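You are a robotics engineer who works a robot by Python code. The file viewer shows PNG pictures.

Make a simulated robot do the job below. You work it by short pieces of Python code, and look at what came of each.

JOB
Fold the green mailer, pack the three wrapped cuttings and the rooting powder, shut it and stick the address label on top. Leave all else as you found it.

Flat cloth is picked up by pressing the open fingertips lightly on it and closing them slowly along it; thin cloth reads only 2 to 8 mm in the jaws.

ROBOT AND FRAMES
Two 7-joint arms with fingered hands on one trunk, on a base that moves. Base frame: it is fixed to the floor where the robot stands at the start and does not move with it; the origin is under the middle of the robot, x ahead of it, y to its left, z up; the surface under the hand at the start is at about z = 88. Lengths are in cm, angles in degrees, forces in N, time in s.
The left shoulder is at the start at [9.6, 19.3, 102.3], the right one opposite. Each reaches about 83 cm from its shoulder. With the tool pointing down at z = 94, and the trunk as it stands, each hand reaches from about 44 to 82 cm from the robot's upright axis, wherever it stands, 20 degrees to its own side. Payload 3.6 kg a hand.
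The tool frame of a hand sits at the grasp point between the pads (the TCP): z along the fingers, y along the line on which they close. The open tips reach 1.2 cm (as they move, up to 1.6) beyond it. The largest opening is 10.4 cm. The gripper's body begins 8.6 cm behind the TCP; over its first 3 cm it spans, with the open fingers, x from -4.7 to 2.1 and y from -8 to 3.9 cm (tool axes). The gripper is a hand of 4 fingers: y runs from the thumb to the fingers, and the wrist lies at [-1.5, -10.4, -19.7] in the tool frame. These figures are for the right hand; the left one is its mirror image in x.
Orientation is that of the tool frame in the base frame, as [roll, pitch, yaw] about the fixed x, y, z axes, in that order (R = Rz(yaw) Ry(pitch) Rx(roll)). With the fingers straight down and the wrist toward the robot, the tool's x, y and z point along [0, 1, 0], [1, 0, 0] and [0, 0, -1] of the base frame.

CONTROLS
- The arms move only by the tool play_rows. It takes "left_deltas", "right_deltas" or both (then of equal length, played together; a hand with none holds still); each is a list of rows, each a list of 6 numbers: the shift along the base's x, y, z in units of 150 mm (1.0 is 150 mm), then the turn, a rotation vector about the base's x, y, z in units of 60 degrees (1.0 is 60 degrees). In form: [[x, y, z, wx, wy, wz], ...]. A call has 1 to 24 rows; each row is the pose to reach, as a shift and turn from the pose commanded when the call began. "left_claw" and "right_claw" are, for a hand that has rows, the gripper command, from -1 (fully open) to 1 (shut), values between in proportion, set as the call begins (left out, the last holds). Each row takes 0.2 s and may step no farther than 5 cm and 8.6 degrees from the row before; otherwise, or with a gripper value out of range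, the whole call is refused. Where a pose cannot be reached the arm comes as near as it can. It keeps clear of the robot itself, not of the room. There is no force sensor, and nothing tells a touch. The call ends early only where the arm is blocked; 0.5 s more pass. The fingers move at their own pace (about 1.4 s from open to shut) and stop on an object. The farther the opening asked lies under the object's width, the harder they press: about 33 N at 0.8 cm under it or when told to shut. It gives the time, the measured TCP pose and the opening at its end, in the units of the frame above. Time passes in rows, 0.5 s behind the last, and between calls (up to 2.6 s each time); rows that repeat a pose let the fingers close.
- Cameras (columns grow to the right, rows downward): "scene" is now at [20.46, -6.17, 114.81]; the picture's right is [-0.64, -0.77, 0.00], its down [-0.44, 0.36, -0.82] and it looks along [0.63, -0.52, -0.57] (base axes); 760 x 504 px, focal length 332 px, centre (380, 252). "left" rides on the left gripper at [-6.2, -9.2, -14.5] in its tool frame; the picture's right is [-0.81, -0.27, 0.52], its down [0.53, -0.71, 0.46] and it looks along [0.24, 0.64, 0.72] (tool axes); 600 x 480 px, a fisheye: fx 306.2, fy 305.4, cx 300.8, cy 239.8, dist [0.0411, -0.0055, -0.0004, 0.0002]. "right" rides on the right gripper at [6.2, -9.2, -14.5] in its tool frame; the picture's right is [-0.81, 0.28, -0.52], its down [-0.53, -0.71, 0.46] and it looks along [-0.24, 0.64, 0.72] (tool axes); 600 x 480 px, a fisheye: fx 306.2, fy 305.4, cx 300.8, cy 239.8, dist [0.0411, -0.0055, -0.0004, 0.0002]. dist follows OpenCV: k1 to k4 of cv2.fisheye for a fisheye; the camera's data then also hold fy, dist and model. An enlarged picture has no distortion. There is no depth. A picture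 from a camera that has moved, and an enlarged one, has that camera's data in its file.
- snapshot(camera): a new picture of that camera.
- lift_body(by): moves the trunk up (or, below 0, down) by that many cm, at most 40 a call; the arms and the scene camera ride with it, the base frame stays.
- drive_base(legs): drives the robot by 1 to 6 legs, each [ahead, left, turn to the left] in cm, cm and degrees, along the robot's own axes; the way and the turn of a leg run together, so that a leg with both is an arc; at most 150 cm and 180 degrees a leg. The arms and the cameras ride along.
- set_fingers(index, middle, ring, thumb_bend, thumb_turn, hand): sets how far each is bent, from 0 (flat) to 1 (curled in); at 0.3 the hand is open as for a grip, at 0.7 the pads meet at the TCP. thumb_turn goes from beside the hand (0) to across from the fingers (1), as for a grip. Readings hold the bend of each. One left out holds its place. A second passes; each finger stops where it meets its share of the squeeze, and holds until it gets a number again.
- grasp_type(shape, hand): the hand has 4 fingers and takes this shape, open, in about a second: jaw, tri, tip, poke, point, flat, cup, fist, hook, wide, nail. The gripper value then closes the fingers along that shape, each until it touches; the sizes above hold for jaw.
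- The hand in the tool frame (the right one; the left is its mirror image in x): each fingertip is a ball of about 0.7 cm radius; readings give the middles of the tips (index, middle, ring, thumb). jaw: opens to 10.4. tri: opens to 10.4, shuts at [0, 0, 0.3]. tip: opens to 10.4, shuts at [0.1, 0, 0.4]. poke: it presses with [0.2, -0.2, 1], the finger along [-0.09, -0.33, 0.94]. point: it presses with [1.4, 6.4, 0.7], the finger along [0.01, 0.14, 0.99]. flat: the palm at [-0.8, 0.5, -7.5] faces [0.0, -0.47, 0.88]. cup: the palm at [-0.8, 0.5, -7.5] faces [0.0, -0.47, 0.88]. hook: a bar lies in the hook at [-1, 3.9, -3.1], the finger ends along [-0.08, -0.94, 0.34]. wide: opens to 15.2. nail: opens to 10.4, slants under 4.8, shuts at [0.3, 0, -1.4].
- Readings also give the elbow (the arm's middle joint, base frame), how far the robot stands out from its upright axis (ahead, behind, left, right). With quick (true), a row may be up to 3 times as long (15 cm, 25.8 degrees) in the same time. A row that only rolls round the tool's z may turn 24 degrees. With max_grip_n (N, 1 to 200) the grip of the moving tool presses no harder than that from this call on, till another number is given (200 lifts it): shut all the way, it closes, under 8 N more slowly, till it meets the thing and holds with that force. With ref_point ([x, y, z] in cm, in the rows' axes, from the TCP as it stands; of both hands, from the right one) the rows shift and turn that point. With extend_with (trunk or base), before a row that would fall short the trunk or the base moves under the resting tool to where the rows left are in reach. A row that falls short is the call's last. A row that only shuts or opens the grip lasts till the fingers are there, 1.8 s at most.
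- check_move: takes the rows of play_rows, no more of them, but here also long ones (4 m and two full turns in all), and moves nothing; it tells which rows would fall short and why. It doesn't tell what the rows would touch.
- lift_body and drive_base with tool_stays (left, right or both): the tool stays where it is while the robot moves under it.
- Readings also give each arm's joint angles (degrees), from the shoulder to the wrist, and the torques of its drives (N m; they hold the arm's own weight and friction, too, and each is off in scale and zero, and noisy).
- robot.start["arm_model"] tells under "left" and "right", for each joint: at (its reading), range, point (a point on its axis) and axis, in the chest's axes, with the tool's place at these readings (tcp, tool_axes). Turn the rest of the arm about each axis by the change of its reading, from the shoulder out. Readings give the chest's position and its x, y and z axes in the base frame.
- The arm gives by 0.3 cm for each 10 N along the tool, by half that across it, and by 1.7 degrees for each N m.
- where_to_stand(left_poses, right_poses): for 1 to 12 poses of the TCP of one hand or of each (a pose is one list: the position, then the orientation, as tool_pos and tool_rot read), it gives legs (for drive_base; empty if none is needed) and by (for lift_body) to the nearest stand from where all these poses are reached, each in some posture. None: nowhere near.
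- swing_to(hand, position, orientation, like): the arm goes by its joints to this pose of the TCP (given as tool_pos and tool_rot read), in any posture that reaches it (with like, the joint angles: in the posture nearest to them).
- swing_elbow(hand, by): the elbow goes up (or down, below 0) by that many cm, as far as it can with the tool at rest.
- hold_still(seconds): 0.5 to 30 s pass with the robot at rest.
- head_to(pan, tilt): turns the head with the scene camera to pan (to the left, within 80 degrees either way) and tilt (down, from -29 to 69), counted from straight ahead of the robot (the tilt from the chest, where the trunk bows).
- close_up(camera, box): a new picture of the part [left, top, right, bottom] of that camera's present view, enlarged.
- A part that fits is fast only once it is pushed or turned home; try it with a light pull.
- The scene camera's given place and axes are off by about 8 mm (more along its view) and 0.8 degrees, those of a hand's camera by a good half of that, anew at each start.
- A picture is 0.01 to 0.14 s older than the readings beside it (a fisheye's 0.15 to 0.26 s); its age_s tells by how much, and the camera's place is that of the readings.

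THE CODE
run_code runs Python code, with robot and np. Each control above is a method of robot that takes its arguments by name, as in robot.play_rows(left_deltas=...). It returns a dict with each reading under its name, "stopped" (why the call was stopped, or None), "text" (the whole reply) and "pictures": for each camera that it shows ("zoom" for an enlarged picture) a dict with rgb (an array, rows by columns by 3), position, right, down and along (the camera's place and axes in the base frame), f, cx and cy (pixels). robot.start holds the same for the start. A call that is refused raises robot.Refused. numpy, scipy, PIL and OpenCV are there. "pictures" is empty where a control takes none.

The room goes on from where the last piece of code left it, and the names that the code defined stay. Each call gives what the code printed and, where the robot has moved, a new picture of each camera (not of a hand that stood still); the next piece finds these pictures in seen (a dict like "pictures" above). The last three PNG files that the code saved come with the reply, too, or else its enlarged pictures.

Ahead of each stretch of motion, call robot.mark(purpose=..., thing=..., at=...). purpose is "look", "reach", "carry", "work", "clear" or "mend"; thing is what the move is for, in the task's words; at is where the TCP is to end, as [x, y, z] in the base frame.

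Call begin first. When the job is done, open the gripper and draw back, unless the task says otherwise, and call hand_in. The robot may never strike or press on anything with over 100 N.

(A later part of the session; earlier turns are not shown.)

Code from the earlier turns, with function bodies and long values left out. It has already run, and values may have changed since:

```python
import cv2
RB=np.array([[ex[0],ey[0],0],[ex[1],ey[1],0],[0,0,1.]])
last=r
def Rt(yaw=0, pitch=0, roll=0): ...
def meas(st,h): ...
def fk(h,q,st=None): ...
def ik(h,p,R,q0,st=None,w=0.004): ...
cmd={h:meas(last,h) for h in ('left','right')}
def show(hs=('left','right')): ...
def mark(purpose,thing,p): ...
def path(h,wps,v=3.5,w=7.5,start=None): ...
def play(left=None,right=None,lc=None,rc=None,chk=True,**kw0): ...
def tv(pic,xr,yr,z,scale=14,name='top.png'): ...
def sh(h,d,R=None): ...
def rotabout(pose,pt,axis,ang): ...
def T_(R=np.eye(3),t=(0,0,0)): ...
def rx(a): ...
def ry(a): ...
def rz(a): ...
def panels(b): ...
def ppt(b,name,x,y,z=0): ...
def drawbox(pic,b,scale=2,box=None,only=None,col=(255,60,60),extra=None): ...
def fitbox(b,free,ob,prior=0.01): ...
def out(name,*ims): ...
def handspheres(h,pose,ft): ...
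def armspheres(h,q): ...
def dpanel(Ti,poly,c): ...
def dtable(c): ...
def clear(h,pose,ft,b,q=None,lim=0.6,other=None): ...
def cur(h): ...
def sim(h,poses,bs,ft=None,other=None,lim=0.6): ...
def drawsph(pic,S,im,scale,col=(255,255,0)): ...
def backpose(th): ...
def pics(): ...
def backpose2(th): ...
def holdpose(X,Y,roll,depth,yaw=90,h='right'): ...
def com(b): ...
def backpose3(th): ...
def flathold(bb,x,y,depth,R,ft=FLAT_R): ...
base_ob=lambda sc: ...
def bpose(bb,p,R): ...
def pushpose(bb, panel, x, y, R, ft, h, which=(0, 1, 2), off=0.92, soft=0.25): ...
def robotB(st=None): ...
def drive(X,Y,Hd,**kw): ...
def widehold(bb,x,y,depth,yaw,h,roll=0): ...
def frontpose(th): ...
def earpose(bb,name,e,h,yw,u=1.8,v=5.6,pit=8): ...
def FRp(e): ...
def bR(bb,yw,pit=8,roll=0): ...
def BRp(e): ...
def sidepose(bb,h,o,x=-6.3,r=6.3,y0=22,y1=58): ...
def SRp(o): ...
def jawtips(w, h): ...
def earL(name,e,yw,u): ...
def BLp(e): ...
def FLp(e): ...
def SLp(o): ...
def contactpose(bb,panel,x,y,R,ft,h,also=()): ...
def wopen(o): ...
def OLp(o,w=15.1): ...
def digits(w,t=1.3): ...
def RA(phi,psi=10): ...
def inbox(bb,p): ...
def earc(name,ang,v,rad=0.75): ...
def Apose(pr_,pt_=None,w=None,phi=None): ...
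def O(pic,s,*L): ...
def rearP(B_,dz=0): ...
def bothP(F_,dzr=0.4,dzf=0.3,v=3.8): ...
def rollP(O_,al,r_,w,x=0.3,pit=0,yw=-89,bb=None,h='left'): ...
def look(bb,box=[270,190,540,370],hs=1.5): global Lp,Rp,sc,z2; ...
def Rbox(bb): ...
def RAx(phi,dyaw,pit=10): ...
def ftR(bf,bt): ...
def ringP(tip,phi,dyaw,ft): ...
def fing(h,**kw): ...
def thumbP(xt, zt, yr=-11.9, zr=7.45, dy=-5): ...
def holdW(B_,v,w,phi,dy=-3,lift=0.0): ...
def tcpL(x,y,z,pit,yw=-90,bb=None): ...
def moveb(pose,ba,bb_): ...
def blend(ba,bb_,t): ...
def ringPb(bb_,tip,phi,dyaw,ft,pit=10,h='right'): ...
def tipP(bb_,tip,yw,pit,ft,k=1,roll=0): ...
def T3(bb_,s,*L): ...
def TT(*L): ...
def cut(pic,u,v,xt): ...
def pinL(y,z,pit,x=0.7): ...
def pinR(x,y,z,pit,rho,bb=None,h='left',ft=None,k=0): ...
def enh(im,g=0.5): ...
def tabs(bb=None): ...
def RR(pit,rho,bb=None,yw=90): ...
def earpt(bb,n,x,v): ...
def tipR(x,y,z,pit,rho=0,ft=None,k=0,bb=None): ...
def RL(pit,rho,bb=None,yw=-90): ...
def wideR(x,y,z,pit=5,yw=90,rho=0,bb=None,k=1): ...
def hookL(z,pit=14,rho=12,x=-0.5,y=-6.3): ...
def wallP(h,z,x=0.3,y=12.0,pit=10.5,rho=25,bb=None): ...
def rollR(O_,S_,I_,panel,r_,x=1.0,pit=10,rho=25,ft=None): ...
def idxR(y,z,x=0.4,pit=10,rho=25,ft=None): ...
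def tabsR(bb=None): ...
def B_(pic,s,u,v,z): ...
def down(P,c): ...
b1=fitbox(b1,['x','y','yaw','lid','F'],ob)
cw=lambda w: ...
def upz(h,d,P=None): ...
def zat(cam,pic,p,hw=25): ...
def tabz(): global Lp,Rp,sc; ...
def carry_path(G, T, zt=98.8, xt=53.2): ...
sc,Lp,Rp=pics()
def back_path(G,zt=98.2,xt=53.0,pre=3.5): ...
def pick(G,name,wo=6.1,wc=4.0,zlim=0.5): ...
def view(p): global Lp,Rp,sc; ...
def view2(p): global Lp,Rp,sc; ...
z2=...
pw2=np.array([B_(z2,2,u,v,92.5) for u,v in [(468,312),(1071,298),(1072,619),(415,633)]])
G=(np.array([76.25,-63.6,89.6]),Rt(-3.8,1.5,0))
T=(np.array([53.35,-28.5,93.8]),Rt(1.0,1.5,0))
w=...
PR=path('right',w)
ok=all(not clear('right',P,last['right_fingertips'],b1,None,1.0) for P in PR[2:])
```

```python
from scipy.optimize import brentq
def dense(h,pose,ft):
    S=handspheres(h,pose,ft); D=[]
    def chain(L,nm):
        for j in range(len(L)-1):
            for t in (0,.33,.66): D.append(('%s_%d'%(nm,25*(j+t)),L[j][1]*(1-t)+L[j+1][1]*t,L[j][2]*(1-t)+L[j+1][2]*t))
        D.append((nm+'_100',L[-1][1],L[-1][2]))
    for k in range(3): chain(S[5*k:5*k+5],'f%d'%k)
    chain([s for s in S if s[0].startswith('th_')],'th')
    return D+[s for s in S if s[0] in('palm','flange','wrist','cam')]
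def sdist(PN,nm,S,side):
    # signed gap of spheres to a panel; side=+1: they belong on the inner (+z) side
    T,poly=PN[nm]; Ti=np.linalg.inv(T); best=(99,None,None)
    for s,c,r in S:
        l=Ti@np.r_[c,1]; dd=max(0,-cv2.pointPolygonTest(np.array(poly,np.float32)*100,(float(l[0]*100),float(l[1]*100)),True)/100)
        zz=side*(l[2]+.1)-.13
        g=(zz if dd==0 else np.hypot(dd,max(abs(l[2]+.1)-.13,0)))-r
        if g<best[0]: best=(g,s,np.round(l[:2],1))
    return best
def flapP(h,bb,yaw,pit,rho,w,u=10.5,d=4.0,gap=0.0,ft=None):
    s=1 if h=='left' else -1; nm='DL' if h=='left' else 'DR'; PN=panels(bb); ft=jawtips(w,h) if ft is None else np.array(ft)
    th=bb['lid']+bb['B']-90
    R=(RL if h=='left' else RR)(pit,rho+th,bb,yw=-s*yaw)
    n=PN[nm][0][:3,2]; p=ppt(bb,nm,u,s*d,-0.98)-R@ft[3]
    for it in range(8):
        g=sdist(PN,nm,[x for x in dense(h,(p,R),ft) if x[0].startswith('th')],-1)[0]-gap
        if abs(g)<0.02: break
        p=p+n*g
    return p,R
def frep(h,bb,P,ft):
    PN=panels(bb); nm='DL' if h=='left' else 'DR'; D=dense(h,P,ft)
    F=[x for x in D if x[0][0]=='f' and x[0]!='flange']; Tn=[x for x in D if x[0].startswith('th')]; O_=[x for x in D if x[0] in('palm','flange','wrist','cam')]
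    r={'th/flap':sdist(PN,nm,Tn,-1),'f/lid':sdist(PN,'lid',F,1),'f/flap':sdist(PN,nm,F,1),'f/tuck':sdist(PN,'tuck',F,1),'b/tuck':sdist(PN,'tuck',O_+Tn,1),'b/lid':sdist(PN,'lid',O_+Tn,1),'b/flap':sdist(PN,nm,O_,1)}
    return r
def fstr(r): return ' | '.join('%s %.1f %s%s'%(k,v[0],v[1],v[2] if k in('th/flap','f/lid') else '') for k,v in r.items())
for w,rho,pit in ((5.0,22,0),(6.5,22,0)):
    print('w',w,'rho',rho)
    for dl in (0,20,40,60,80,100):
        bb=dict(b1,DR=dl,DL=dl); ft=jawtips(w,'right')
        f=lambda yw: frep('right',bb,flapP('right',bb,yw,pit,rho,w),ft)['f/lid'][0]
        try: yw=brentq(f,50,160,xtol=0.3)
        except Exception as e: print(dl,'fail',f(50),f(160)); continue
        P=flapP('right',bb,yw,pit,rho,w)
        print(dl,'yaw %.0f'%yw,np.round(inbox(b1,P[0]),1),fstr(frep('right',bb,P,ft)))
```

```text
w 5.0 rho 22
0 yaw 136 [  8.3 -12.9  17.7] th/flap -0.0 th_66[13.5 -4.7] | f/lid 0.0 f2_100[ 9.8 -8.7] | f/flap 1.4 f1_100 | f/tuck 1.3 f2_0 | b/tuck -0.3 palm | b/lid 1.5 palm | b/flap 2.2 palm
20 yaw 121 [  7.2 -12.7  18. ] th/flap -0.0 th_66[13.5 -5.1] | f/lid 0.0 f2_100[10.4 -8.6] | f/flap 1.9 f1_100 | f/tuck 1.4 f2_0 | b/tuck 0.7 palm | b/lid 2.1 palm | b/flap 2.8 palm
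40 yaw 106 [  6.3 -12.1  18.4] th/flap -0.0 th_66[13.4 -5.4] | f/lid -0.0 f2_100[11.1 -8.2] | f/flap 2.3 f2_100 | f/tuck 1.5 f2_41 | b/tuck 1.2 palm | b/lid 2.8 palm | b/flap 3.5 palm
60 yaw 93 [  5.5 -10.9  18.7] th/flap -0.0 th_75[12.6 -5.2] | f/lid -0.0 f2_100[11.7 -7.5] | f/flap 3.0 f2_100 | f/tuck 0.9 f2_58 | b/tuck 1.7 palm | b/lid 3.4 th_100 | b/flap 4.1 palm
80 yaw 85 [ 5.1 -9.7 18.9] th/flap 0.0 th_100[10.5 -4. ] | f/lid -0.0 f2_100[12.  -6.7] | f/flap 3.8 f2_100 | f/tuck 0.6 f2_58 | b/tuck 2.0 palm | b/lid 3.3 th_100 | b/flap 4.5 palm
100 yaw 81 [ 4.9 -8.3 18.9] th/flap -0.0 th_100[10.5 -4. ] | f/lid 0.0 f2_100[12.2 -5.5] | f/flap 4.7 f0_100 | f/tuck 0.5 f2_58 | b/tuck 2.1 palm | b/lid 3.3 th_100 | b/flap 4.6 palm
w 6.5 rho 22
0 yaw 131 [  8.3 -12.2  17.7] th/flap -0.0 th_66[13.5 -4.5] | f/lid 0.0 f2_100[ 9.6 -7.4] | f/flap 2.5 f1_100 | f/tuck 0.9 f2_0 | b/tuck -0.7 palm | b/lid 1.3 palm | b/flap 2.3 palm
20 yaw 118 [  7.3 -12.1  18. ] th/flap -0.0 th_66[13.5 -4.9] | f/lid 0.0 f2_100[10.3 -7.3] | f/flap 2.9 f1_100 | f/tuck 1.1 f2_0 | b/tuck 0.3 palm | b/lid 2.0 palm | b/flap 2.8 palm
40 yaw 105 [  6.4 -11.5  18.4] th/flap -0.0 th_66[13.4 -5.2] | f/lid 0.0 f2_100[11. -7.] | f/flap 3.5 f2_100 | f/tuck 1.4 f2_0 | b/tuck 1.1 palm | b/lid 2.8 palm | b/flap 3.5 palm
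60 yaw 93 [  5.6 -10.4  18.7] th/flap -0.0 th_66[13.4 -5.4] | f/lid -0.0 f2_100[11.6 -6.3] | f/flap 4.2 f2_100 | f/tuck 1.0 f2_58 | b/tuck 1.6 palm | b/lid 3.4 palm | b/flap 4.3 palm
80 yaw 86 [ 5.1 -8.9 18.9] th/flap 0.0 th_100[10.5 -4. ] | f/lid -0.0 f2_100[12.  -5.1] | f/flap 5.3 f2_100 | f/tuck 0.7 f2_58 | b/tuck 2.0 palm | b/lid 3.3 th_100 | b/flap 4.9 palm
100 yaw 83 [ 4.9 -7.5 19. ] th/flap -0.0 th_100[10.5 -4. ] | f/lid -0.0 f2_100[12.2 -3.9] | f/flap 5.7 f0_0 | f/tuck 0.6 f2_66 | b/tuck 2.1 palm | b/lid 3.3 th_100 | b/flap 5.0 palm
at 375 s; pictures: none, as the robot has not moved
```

```python
def stshift(dx,dy,dz=0):
    st=dict(last); st['chest position']=(np.array(last['chest position'])+RB@np.array([dx,dy,dz])).tolist(); return st
def foldplan(h,b,w=5.0,pit=6,dls=(0,20,40,60,80,102),rhos=(30,27,24,22,21,20),u=10.3,d=4.0,ft=None,pr=False):
    o=[]; ft=jawtips(w,h) if ft is None else ft
    for dl,rho in zip(dls,rhos):
        bb=dict(b,DR=dl,DL=dl)
        f=lambda yw: frep(h,bb,flapP(h,bb,yw,pit,rho,w,u,d,ft=ft),ft)['f/lid'][0]
        yw=brentq(f,55,160,xtol=0.2); P=flapP(h,bb,yw,pit,rho,w,u,d,ft=ft); o.append((P,bb,yw,rho))
        if pr: print(dl,'yaw %.0f'%yw,np.round(inbox(b,P[0]),1),fstr(frep(h,bb,P,ft)))
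    return o
def movel(pose,ba,bb_,nm='lid'):
    M=panels(bb_)[nm][0]@np.linalg.inv(panels(ba)[nm][0]); return (M[:3,:3]@pose[0]+M[:3,3],M[:3,:3]@pose[1])
FP={h:foldplan(h,b1,pr=(h=='right')) for h in ('left','right')}
def ikrun(h,poses,st,q0=None):
    q=np.array(last[h+'_joint angles'],float) if q0 is None else np.array(q0,float); o=[]
    for P in poses:
        for _ in range(2): q,e=ik(h,P[0],P[1],q,st)
        o.append((np.round(q).astype(int),round(e,1),np.round(fk(h,q,st)[2][3]).astype(int)))
    return o
for dx,dy in ((0,0),(0,5.4),(-6,5.4),(-10,5.4)):
    st=stshift(dx,dy); print('shift',dx,dy)
    for h in ('left','right'):
        P,bb,_,_=FP[h][-1]; seq=[FP[h][0][0],FP[h][2][0],P]+[movel(P,bb,dict(bb,lid=t)) for t in (25,47)]; seq.append(upz(h,7,seq[-1]))
        for r in ikrun(h,seq,st,q0=[60,55,-30,115,90,-55,-50]): print('  ',h,*r)
```

```text
0 yaw 137 [  8.4 -13.   17.5] th/flap -0.0 th_66[13.2 -5. ] | f/lid 0.0 f2_100[ 9.8 -8.8] | f/flap 1.2 f1_100 | f/tuck 1.7 f2_0 | b/tuck 0.5 palm | b/lid 1.6 palm | b/flap 2.2 palm
20 yaw 119 [  7.3 -12.8  18. ] th/flap -0.0 th_66[13.1 -5.4] | f/lid 0.0 f2_100[10.9 -8.6] | f/flap 1.8 f1_100 | f/tuck 1.6 f2_0 | b/tuck 1.0 palm | b/lid 2.4 palm | b/flap 3.0 palm
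40 yaw 103 [  6.3 -12.   18.5] th/flap -0.0 th_66[13.  -5.7] | f/lid -0.0 f2_100[11.7 -8.3] | f/flap 2.3 f2_100 | f/tuck 1.3 f2_58 | b/tuck 1.3 palm | b/lid 3.1 palm | b/flap 3.7 palm
60 yaw 90 [  5.5 -10.9  18.8] th/flap -0.0 th_100[10.3 -4. ] | f/lid -0.0 f2_100[12.2 -7.7] | f/flap 2.9 f2_100 | f/tuck 0.7 f2_66 | b/tuck 1.7 palm | b/lid 3.3 th_100 | b/flap 4.1 palm
80 yaw 83 [ 5.1 -9.7 19. ] th/flap 0.0 th_100[10.3 -4. ] | f/lid -0.0 f2_100[12.5 -6.9] | f/flap 3.6 f2_100 | f/tuck 0.4 f2_66 | b/tuck 1.9 palm | b/lid 3.3 th_100 | b/flap 4.4 palm
102 yaw 79 [ 4.9 -8.2 19.1] th/flap 0.0 th_100[10.3 -4. ] | f/lid -0.0 f2_100[12.6 -5.6] | f/flap 4.6 f2_100 | f/tuck 0.3 f2_66 | b/tuck 2.0 palm | b/lid 3.3 th_100 | b/flap 4.5 palm
shift 0 0
   left [ 111   45  -76   80  112  -90 -107] 0.0 [ 37   5 121]
   left [102  56 -68  95 114 -72 -75] 0.0 [ 32   9 119]
   left [ 99  60 -66 110 101 -56 -41] 0.0 [ 30  10 118]
   left [ 83  75 -65 135  64 -29 -30] 0.0 [ 22  14 118]
   left [ 17  67 -19 141  22 -17 -31] 0.0 [ 14  13 108]
   left [-19  76  11 144 -57  -2  51] 3.8 [ 10  15 115]
   right [109  33 -74  81 107 -86 -95] 0.0 [ 40 -69 121]
   right [103  44 -68  98 104 -67 -60] 0.0 [ 37 -74 118]
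   right [100  45 -67 111  85 -57 -22] 0.0 [ 36 -74 117]
   right [ 80  52 -63 136  42 -50 -10] 0.0 [ 31 -77 111]
   right [ 52  53 -59 143  -4 -40 -10] 0.0 [ 24 -77 104]
   right [ 19  40 -27 144  25 -31 -55] 5.5 [ 13 -73  97]
shift 0 5.4
   left [ 110   39  -74   82  110  -88 -100] 0.0 [ 39   7 121]
   left [103  50 -68  97 109 -69 -67] 0.0 [ 35  12 119]
   left [100  52 -67 111  92 -56 -31] 0.0 [ 34  13 118]
   left [ 80  64 -61 137  50 -40 -17] 0.0 [ 27  17 114]
   left [ 40  62 -45 143   3 -29 -13] 0.0 [ 19  17 107]
   left [ 48  77 -61 144 -43 -18  35] 5.2 [ 18  20 114]
   right [ 110   40  -74   82  110  -88 -100] 0.0 [ 38 -66 121]
   right [102  51 -68  98 109 -69 -68] 0.0 [ 34 -71 119]
   right [100  53 -67 111  93 -56 -31] 0.0 [ 33 -72 118]
   right [ 80  65 -61 137  51 -40 -17] 0.0 [ 26 -76 114]
   right [ 39  63 -44 143   3 -28 -13] 0.0 [ 19 -75 107]
   right [ 11  62 -17 144  31 -14 -45] 5.2 [ 12 -76 106]
shift -6 5.4
   left [ 113   28  -77   58  110  -91 -112] 0.0 [ 35   2 122]
   left [105  41 -69  79 110 -73 -76] 0.0 [ 32   8 119]
   left [102  45 -68  95  96 -58 -41] 0.0 [ 30  10 118]
   left [ 83  57 -62 124  59 -39 -29] 0.0 [ 24  15 113]
   left [ 48  56 -44 132  19 -26 -28] 0.0 [ 16  15 105]
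   left [ 55  69 -56 144  -2 -27   0] 1.0 [ 15  18 111]
   right [ 113   29  -78   59  110  -91 -112] 0.0 [ 35 -61 122]
   right [105  42 -69  79 110 -73 -77] 0.0 [ 32 -67 119]
   right [102  45 -68  95  97 -57 -41] 0.0 [ 30 -69 118]
   right [ 83  58 -62 124  60 -38 -29] 0.0 [ 23 -74 114]
   right [ 47  56 -44 132  20 -26 -28] 0.0 [ 16 -73 105]
   right [ 33  61 -31 144  20 -28 -28] 1.0 [ 12 -75 106]
shift -10 5.4
   left [ 115   16  -77   33  108  -96 -124] 0.0 [ 33  -4 123]
   left [106  34 -68  64 110 -76 -83] 0.0 [ 30   5 119]
   left [102  39 -66  83  98 -60 -48] 0.0 [ 28   7 118]
   left [ 85  53 -61 114  66 -39 -37] 0.0 [ 22  13 113]
   left [ 53  52 -45 124  30 -25 -37] 0.0 [ 15  13 105]
   left [ 43  58 -37 139  25 -31 -30] 0.0 [ 11  15 106]
   right [ 115   17  -77   33  108  -96 -124] 0.0 [ 33 -55 123]
   right [106  34 -68  65 110 -76 -84] 0.0 [ 30 -64 119]
   right [102  39 -66  83  98 -60 -48] 0.0 [ 28 -66 118]
   right [ 85  53 -62 114  66 -38 -37] 0.0 [ 21 -72 113]
   right [ 52  52 -45 124  30 -24 -37] 0.0 [ 14 -72 105]
   right [ 42  59 -36 139  25 -30 -30] 0.0 [ 11 -74 106]
at 375 s; pictures: none, as the robot has not moved
```

```python
p,R=cmd['right']
pe=(np.array([52.5,-37.0,103.]),Rt(35,3,0))
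mark('clear','PALE cutting laid in the mailer',pe[0])
play(None,[(p,R)]*3+path('right',[(p+[-0.2,0,3.0],R,1.6),(np.array([52.5,-31,99.5]),Rt(10,2,0),3.2),pe]),rc=cw(6.0),max_grip_n=200)
mark('reach','dust flaps of the green mailer',[60.5,-42.5,106])
drive(-1.8,-29.5,0)
look(b1,[230,130,530,400])
```

```text
robot [ -1.64 -29.11  -0.3 ]
at 381 s; pictures: scene, right, left, a.png, b.png
```

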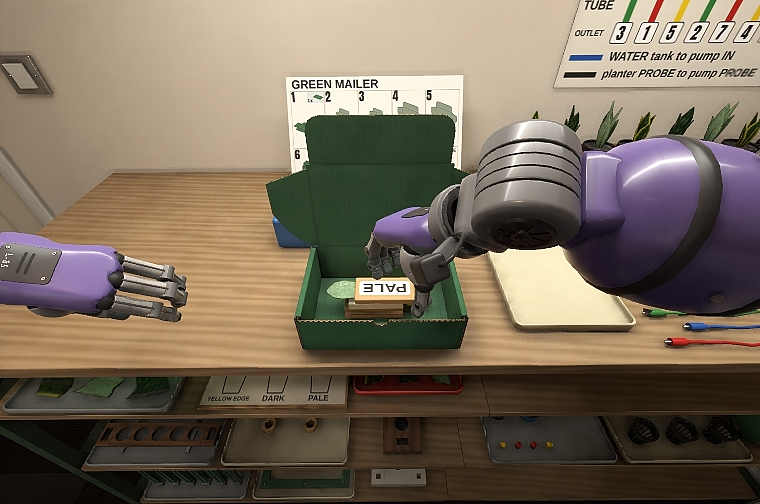

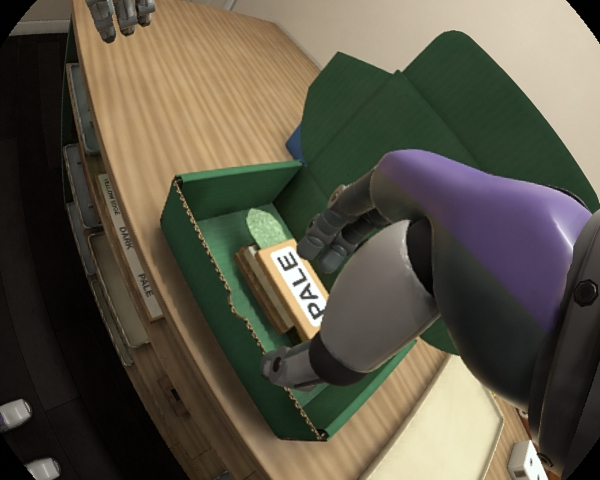

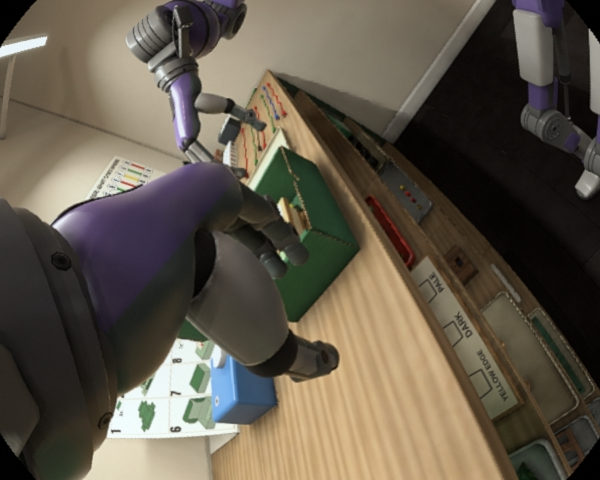

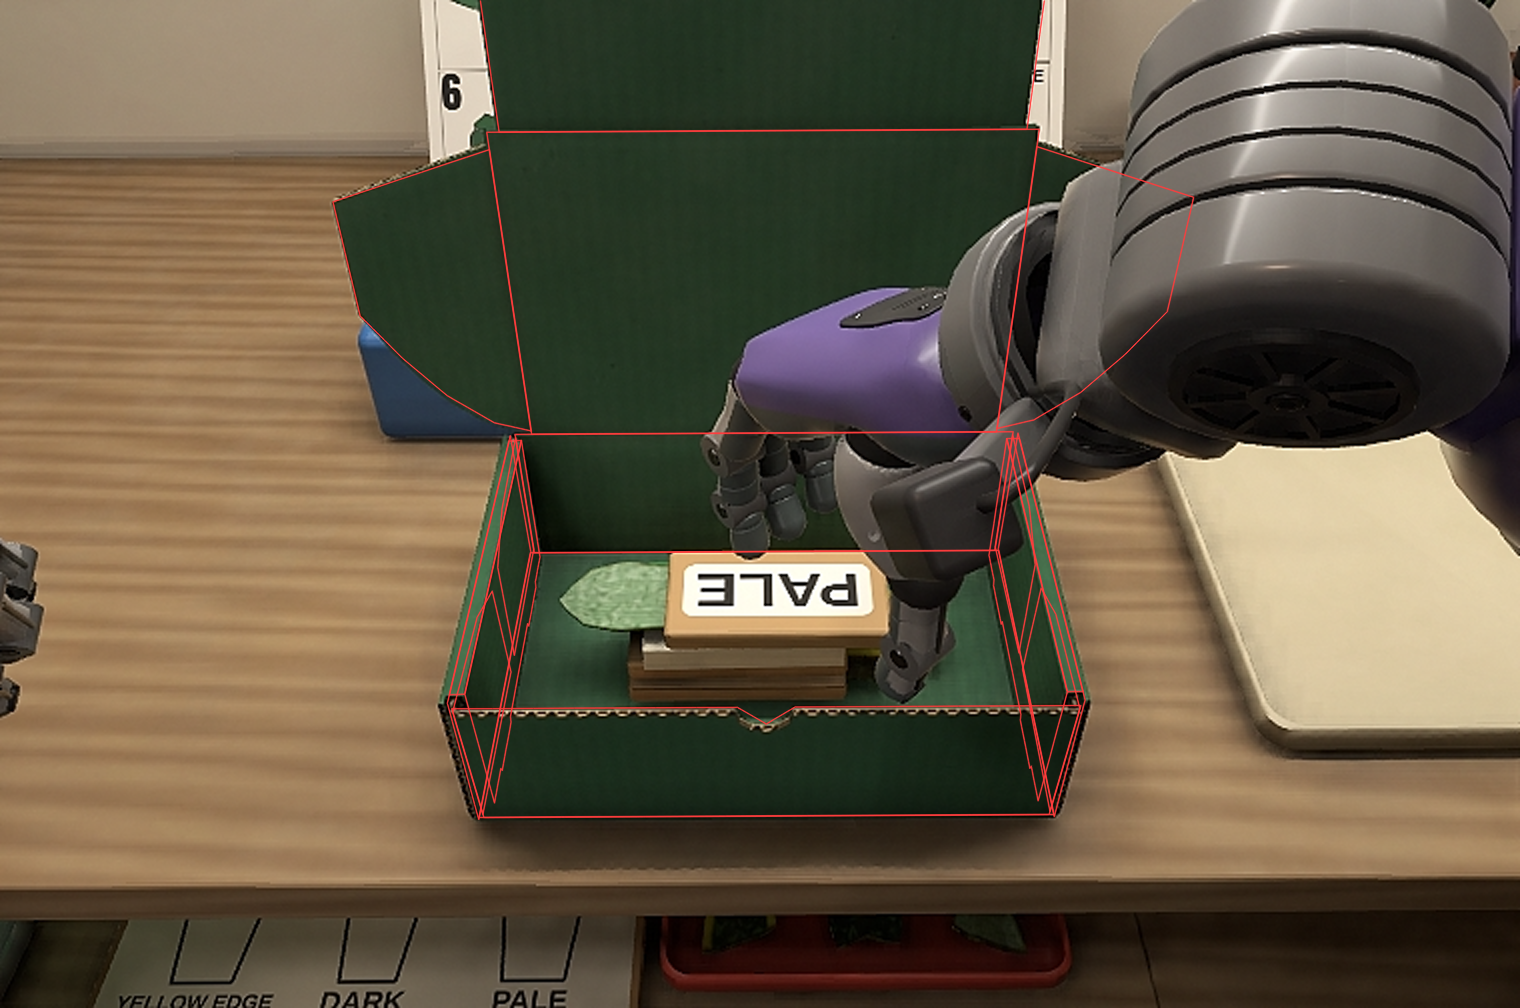

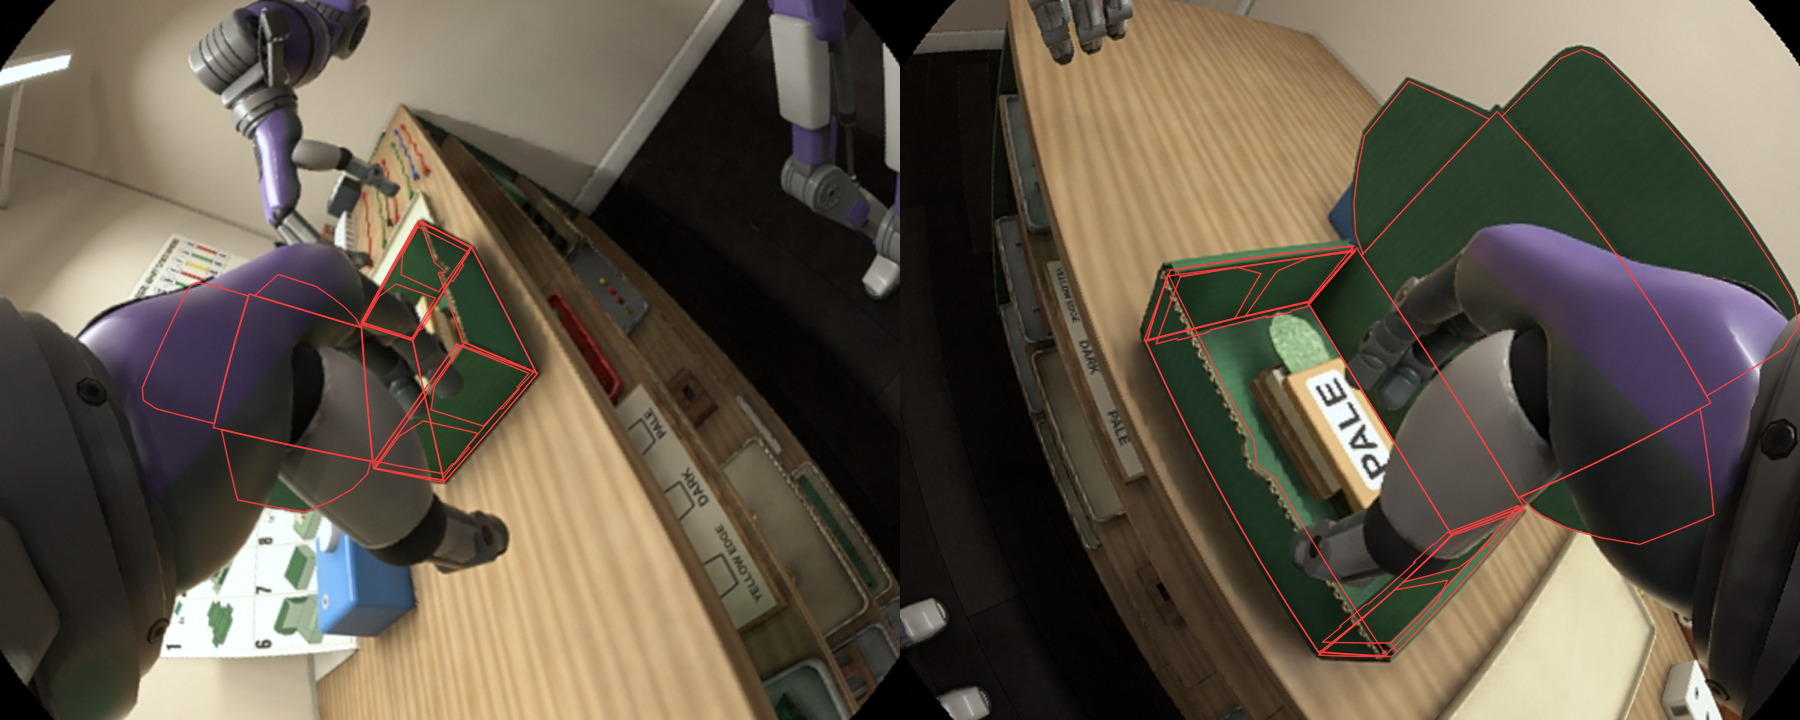

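```python
WF=5.2
def prefold(h,b,gap=0.55,rho=31,pit=6,u=10.3,d=4.2):
    bb=dict(b,DR=0,DL=0); ft=jawtips(WF,h)
    f=lambda yw: frep(h,bb,flapP(h,bb,yw,pit,rho,WF,u,d,gap=gap),ft)['f/lid'][0]-gap
    yw=brentq(f,100,170,xtol=0.2); return flapP(h,bb,yw,pit,rho,WF,u,d,gap=gap),yw
AP={}
for h in ('left','right'):
    A1,yw=prefold(h,b1); s=1 if h=='left' else -1; print(h,yw,A1[0],fstr(frep(h,b1,A1,jawtips(WF,h))))
    A0=(A1[0]+np.array([-1.6,0,5.6]),A1[1])
    Am=(A1[0]+np.array([-7.5,s*1.0,7.0]),(RL if h=='left' else RR)(6,25,yw=-s*(yw-(18 if h=='left' else 32))))
    P=path(h,[Am,A0,(A1[0],A1[1],1.5)],v=3.2,w=8.2); AP[h]=(Am,A0,A1)
    q=np.array(last[h+'_joint angles'],float)
    for X in P:
        q,e=ik(h,X[0],X[1],q); ft=jawtips(WF,h); D=dense(h,X,ft); PN=panels(b1)
        m=min((min(dpanel(np.linalg.inv(PN[n][0]),PN[n][1],c)[0]-r for s_,c,r in D),n) for n in ('lid','tuck','DL','DR'))
        print('  ',np.round(X[0],1),np.round(q).astype(int),'e%.1f'%e,'%.1f %s'%m)
```

```text
left 146.770156402398 [ 61.34 -15.99 105.48] th/flap 0.5 th_58[14.   5.1] | f/lid 0.6 f2_100[9.1 9.5] | f/flap 1.2 f1_100 | f/tuck 2.2 f2_0 | b/tuck 0.7 palm | b/lid 1.6 palm | b/flap 2.1 palm
   [ 42.3  -3.3 104.4] [ 46  67  -8 112 109 -77 -78] e0.0 17.0 DL
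   [ 44.2  -5.3 105.7] [ 63  64 -21 108 108 -82 -78] e0.0 15.1 DL
   [ 46.1  -7.2 107.1] [ 77  60 -34 103 108 -85 -79] e0.0 13.3 DL
   [ 48.1  -9.1 108.4] [ 90  56 -47  98 109 -86 -82] e0.0 11.8 DL
   [ 50.  -11.1 109.8] [102  52 -58  91 112 -87 -85] e0.0 9.8 DL
   [ 51.9 -13.  111.1] [111  46 -69  83 115 -89 -90] e0.0 7.6 DL
   [ 53.8 -15.  112.5] [119  39 -77  74 118 -90 -96] e0.0 6.1 DL
   [ 55.8 -15.3 112. ] [ 122   34  -84   66  120  -92 -105] e0.0 4.1 DL
   [ 57.8 -15.7 111.5] [ 124   28  -89   56  121  -94 -115] e0.0 2.5 DL
   [ 59.7 -16.  111.1] [ 125   21  -93   45  121  -98 -125] e0.0 1.8 DL
   [ 60.1 -16.  109.7] [ 124   21  -94   44  121  -96 -126] e0.0 0.8 DL
   [ 60.5 -16.  108.3] [ 123   20  -93   43  120  -96 -127] e0.0 0.6 DL
   [ 60.9 -16.  106.9] [ 121   19  -93   41  119  -95 -129] e0.0 0.7 DL
   [ 61.3 -16.  105.5] [ 119   18  -92   39  118  -95 -130] e0.0 0.6 DL
right 146.77015640239787 [ 61.26 -43.12 105.48] th/flap 0.5 th_58[14.  -5.1] | f/lid 0.6 f2_100[ 9.1 -9.5] | f/flap 1.2 f1_100 | f/tuck 2.2 f2_0 | b/tuck 0.7 palm | b/lid 1.6 palm | b/flap 2.1 palm
   [ 44.5 -32.7 104. ] [101  44 -73 125  61 -70  38] e0.0 10.5 lid
   [ 45.4 -33.8 104.8] [102  47 -73 122  67 -66  26] e0.0 9.9 lid
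   [ 46.4 -35.  105.7] [103  48 -72 119  73 -63  13] e0.0 9.5 lid
   [ 47.3 -36.1 106.5] [103  49 -71 116  80 -62  -1] e0.0 9.0 lid
   [ 48.2 -37.3 107.4] [104  50 -69 112  87 -63 -14] e0.0 8.7 lid
   [ 49.1 -38.4 108.2] [104  50 -67 108  93 -64 -27] e0.0 8.4 lid
   [ 50.1 -39.6 109.1] [104  49 -66 103  98 -67 -39] e0.0 7.9 lid
   [ 51.  -40.7 109.9] [105  48 -65  98 103 -71 -51] e0.0 7.4 lid
   [ 51.9 -41.8 110.8] [106  47 -65  93 107 -75 -62] e0.0 7.0 lid
   [ 52.8 -43.  111.6] [109  46 -66  88 110 -80 -73] e0.0 6.7 tuck
   [ 53.8 -44.1 112.5] [112  44 -68  82 114 -84 -84] e0.0 6.3 tuck
   [ 55.2 -43.9 112.1] [116  40 -74  74 116 -87 -93] e0.0 4.9 DR
   [ 56.7 -43.6 111.8] [ 120   34  -80   65  118  -91 -104] e0.0 3.3 DR
   [ 58.2 -43.4 111.4] [ 123   29  -87   56  120  -94 -114] e0.0 2.2 DR
   [ 59.7 -43.1 111.1] [ 125   22  -93   45  121  -98 -125] e0.0 1.8 DR
   [ 60.1 -43.1 109.7] [ 124   21  -94   44  121  -97 -127] e0.0 0.8 DR
   [ 60.5 -43.1 108.3] [ 123   21  -93   43  120  -96 -128] e0.0 0.6 DR
   [ 60.9 -43.1 106.9] [ 121   20  -93   41  119  -95 -129] e0.0 0.7 DR
   [ 61.3 -43.1 105.5] [ 119   19  -92   39  118  -95 -130] e0.0 0.6 DR
at 381 s; pictures: none, as the robot has not moved
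```

```python
PL=path('left',[AP['left'][0],AP['left'][1]],v=2.2,w=6); PR=path('right',[AP['right'][0],AP['right'][1]],v=3.2,w=8.2)
mark('reach','dust flaps of the green mailer',AP['right'][2][0])
play(PL,PR,lc=cw(WF),rc=cw(WF))
show(); look(b1,[230,90,530,360])
```

```text
left tcp [ 59.65 -16.28 111.08] dev [-0.09 -0.29  0.  ] rot dev [-0.09 -0.23 -0.15] w 5.13 bend [0.5, 0.5, 0.5, 0.5, 1.0]
   tips [[56.9, -17.6, 109.5], [57.7, -19.1, 110.0], [58.3, -20.5, 110.8], [62.4, -14.4, 111.8]]
   q [113.8, 18.6, -59.5, 45.2, 92.9, -109.2, -121.3] tau [19.96, 0.5, 4.36, 2.24, 0.34, -0.03, -0.08] elbow [ 34.35  -2.49 123.32]
right tcp [ 59.81 -43.31 111.1 ] dev [ 0.15 -0.19  0.02] rot dev [ 0.06  0.12 -0.05] w 5.15 bend [0.5, 0.5, 0.5, 0.5, 1.0]
   tips [[57.1, -41.9, 109.6], [57.9, -40.6, 110.0], [58.4, -39.2, 110.8], [62.6, -45.2, 111.9]]
   q [117.1, 19.8, -68.7, 43.8, 100.5, -106.3, -122.8] tau [20.22, -0.93, 5.31, 1.54, 0.49, -0.04, 0.0] elbow [ 34.34 -56.32 124.67]
at 384 s; pictures: scene, right, left, a.png, b.png
```

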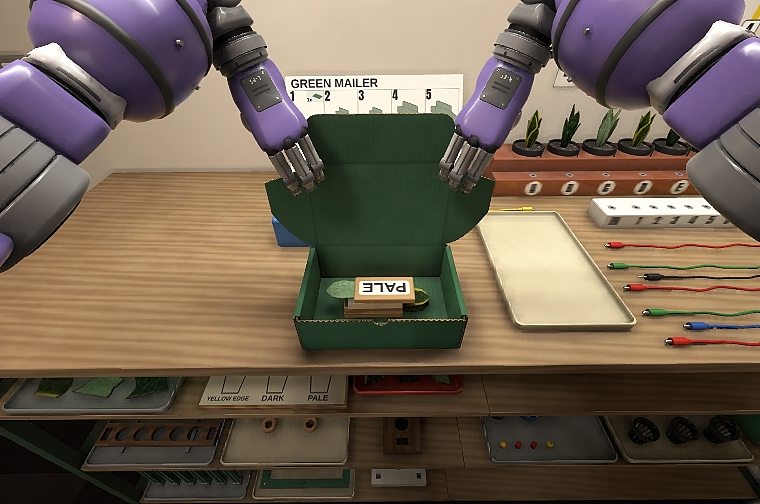

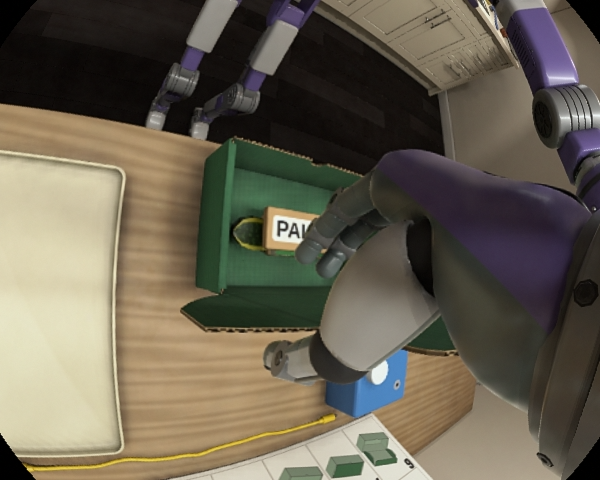

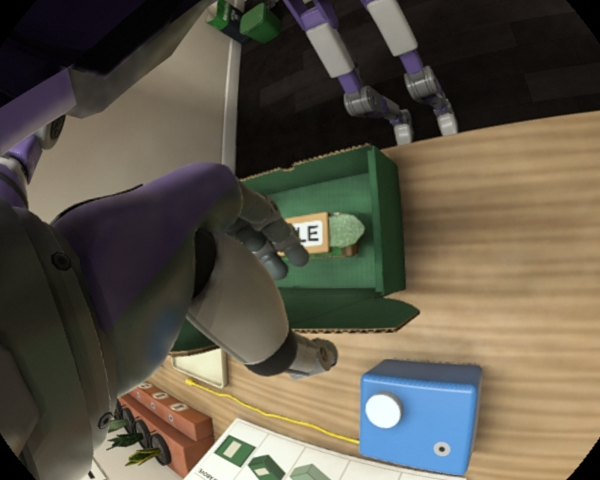

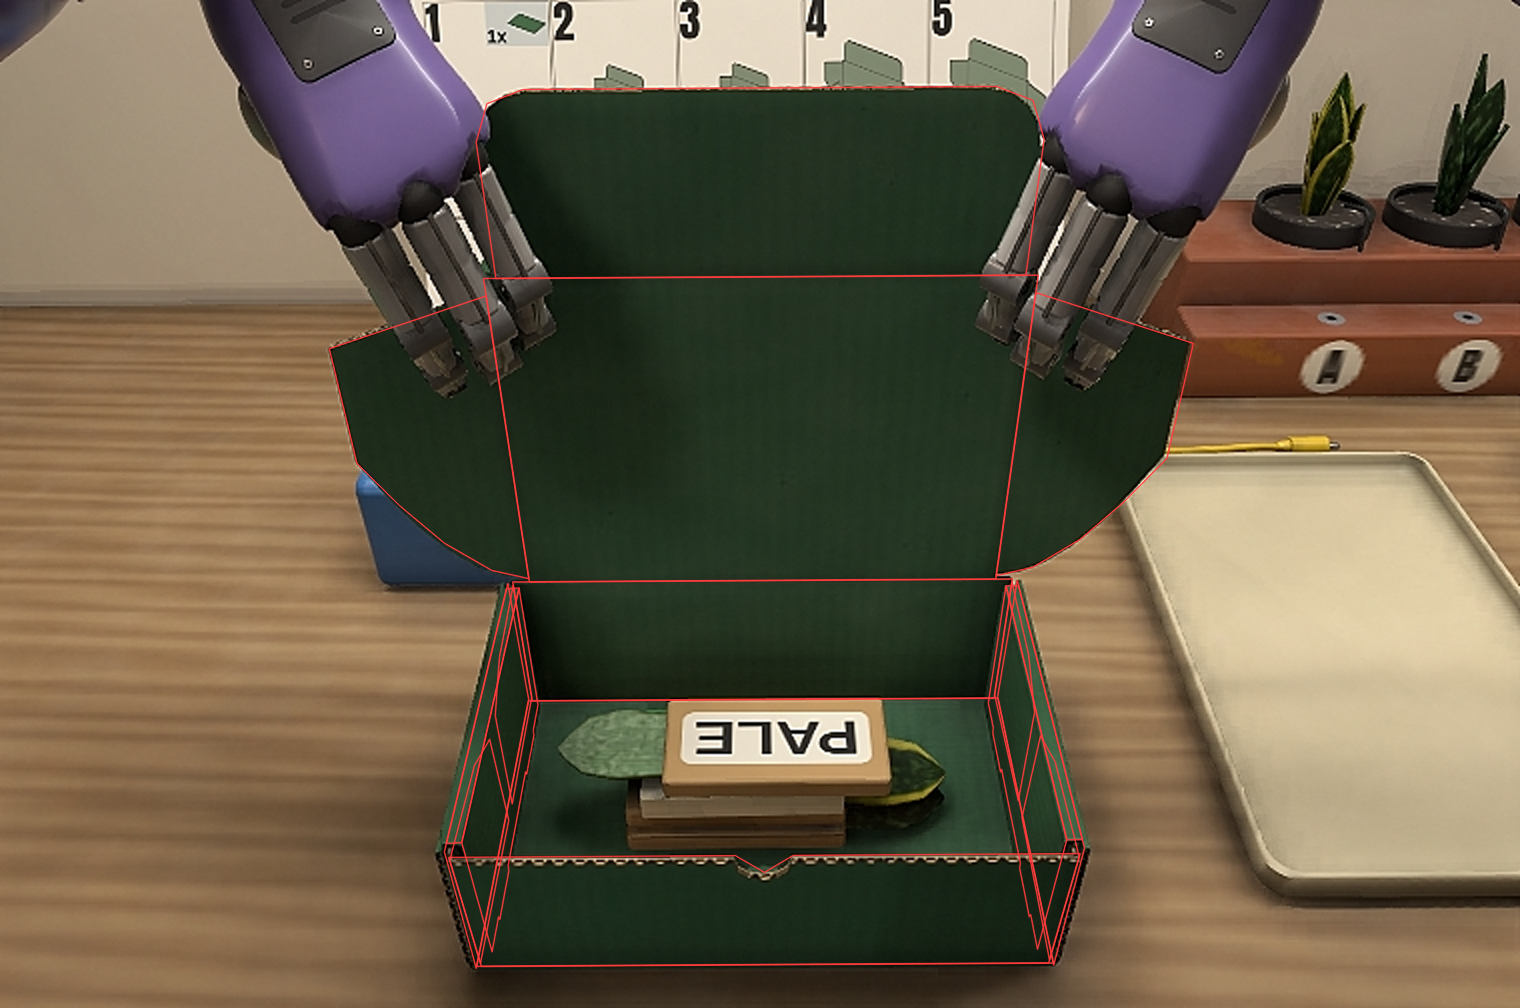

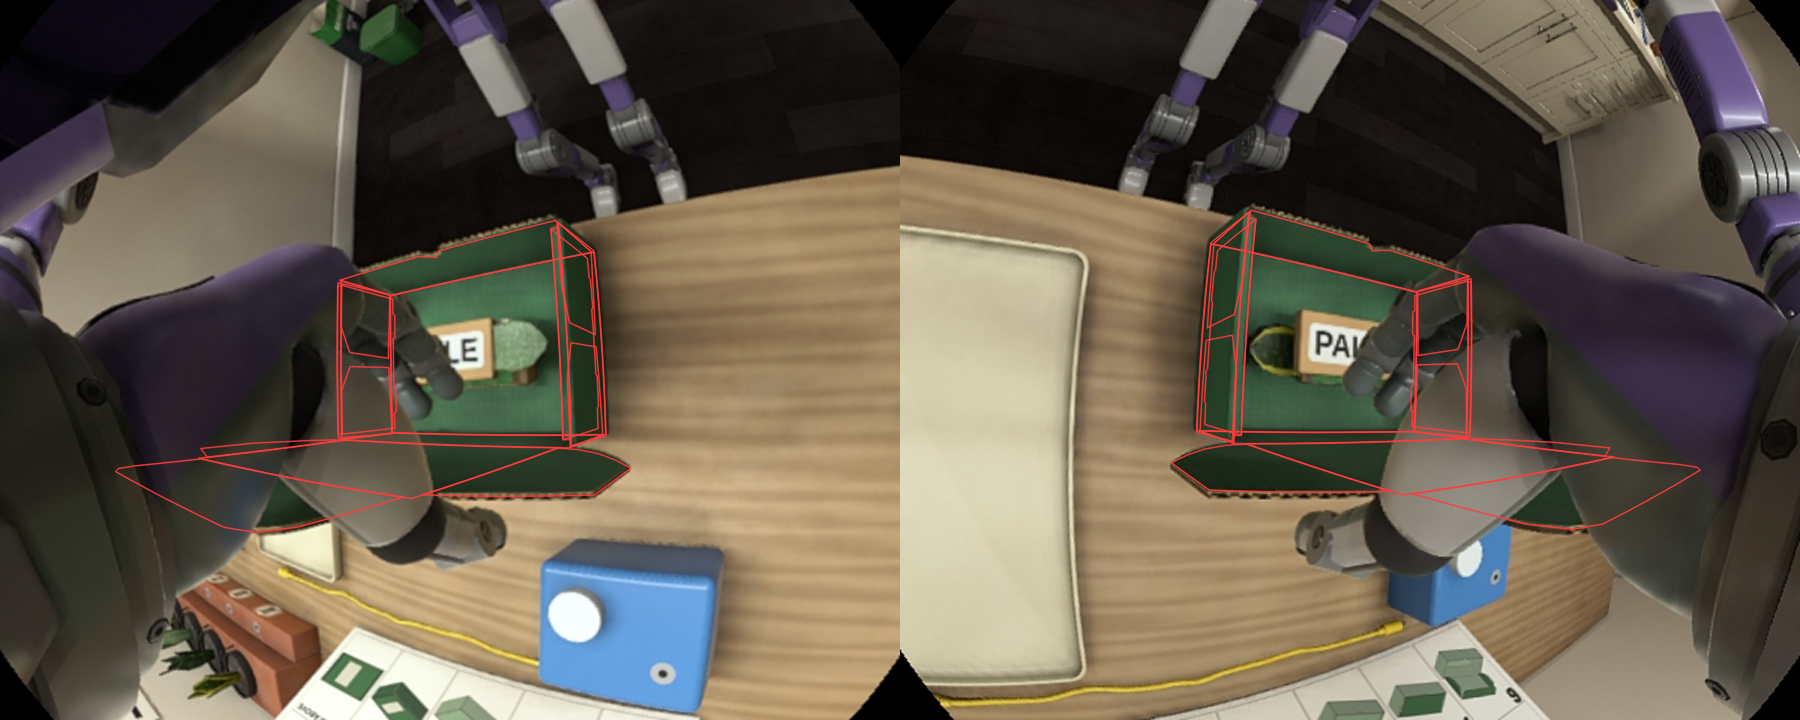

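```python
FP={h:foldplan(h,b1,w=WF,d=4.2) for h in ('left','right')}
PP={h:path(h,[(AP[h][2][0],AP[h][2][1],1.5)]+[(FP[h][i][0][0],FP[h][i][0][1],1.0) for i in (0,1,2)],w=5) for h in FP}
mark('work','dust flaps of the green mailer',FP['right'][-1][0][0])
play(PP['left'],PP['right'])
show(); b2=dict(b1,DL=40,DR=40); look(b2,[230,90,530,360])
```

```text
left tcp [ 59.   -17.65 106.78] dev [ 0.02 -0.19  0.01] rot dev [ 0.16  0.32 -0.77] w 5.2 bend [0.5, 0.5, 0.5, 0.51, 1.0]
   tips [[57.8, -20.8, 106.2], [59.4, -21.2, 106.9], [60.8, -21.4, 107.9], [59.9, -14.4, 106.3]]
   q [96.5, 32.3, -49.9, 70.7, 96.5, -83.7, -77.5] tau [18.62, 1.06, 6.03, 3.03, 0.71, 0.46, 0.06] elbow [ 31.18   4.71 115.4 ]
right tcp [ 59.21 -41.63 106.72] dev [ 0.3   0.01 -0.05] rot dev [-0.5   0.14  0.35] w 5.21 bend [0.5, 0.5, 0.5, 0.51, 1.0]
   tips [[58.1, -38.5, 106.2], [59.5, -38.2, 106.8], [61.1, -37.8, 107.6], [60.0, -45.0, 106.3]]
   q [102.8, 35.9, -62.6, 69.8, 105.7, -77.4, -79.5] tau [17.87, 1.23, 7.79, 1.68, 0.53, 0.78, 0.1] elbow [ 30.65 -64.56 118.29]
at 388 s; pictures: scene, right, left, a.png, b.png
```

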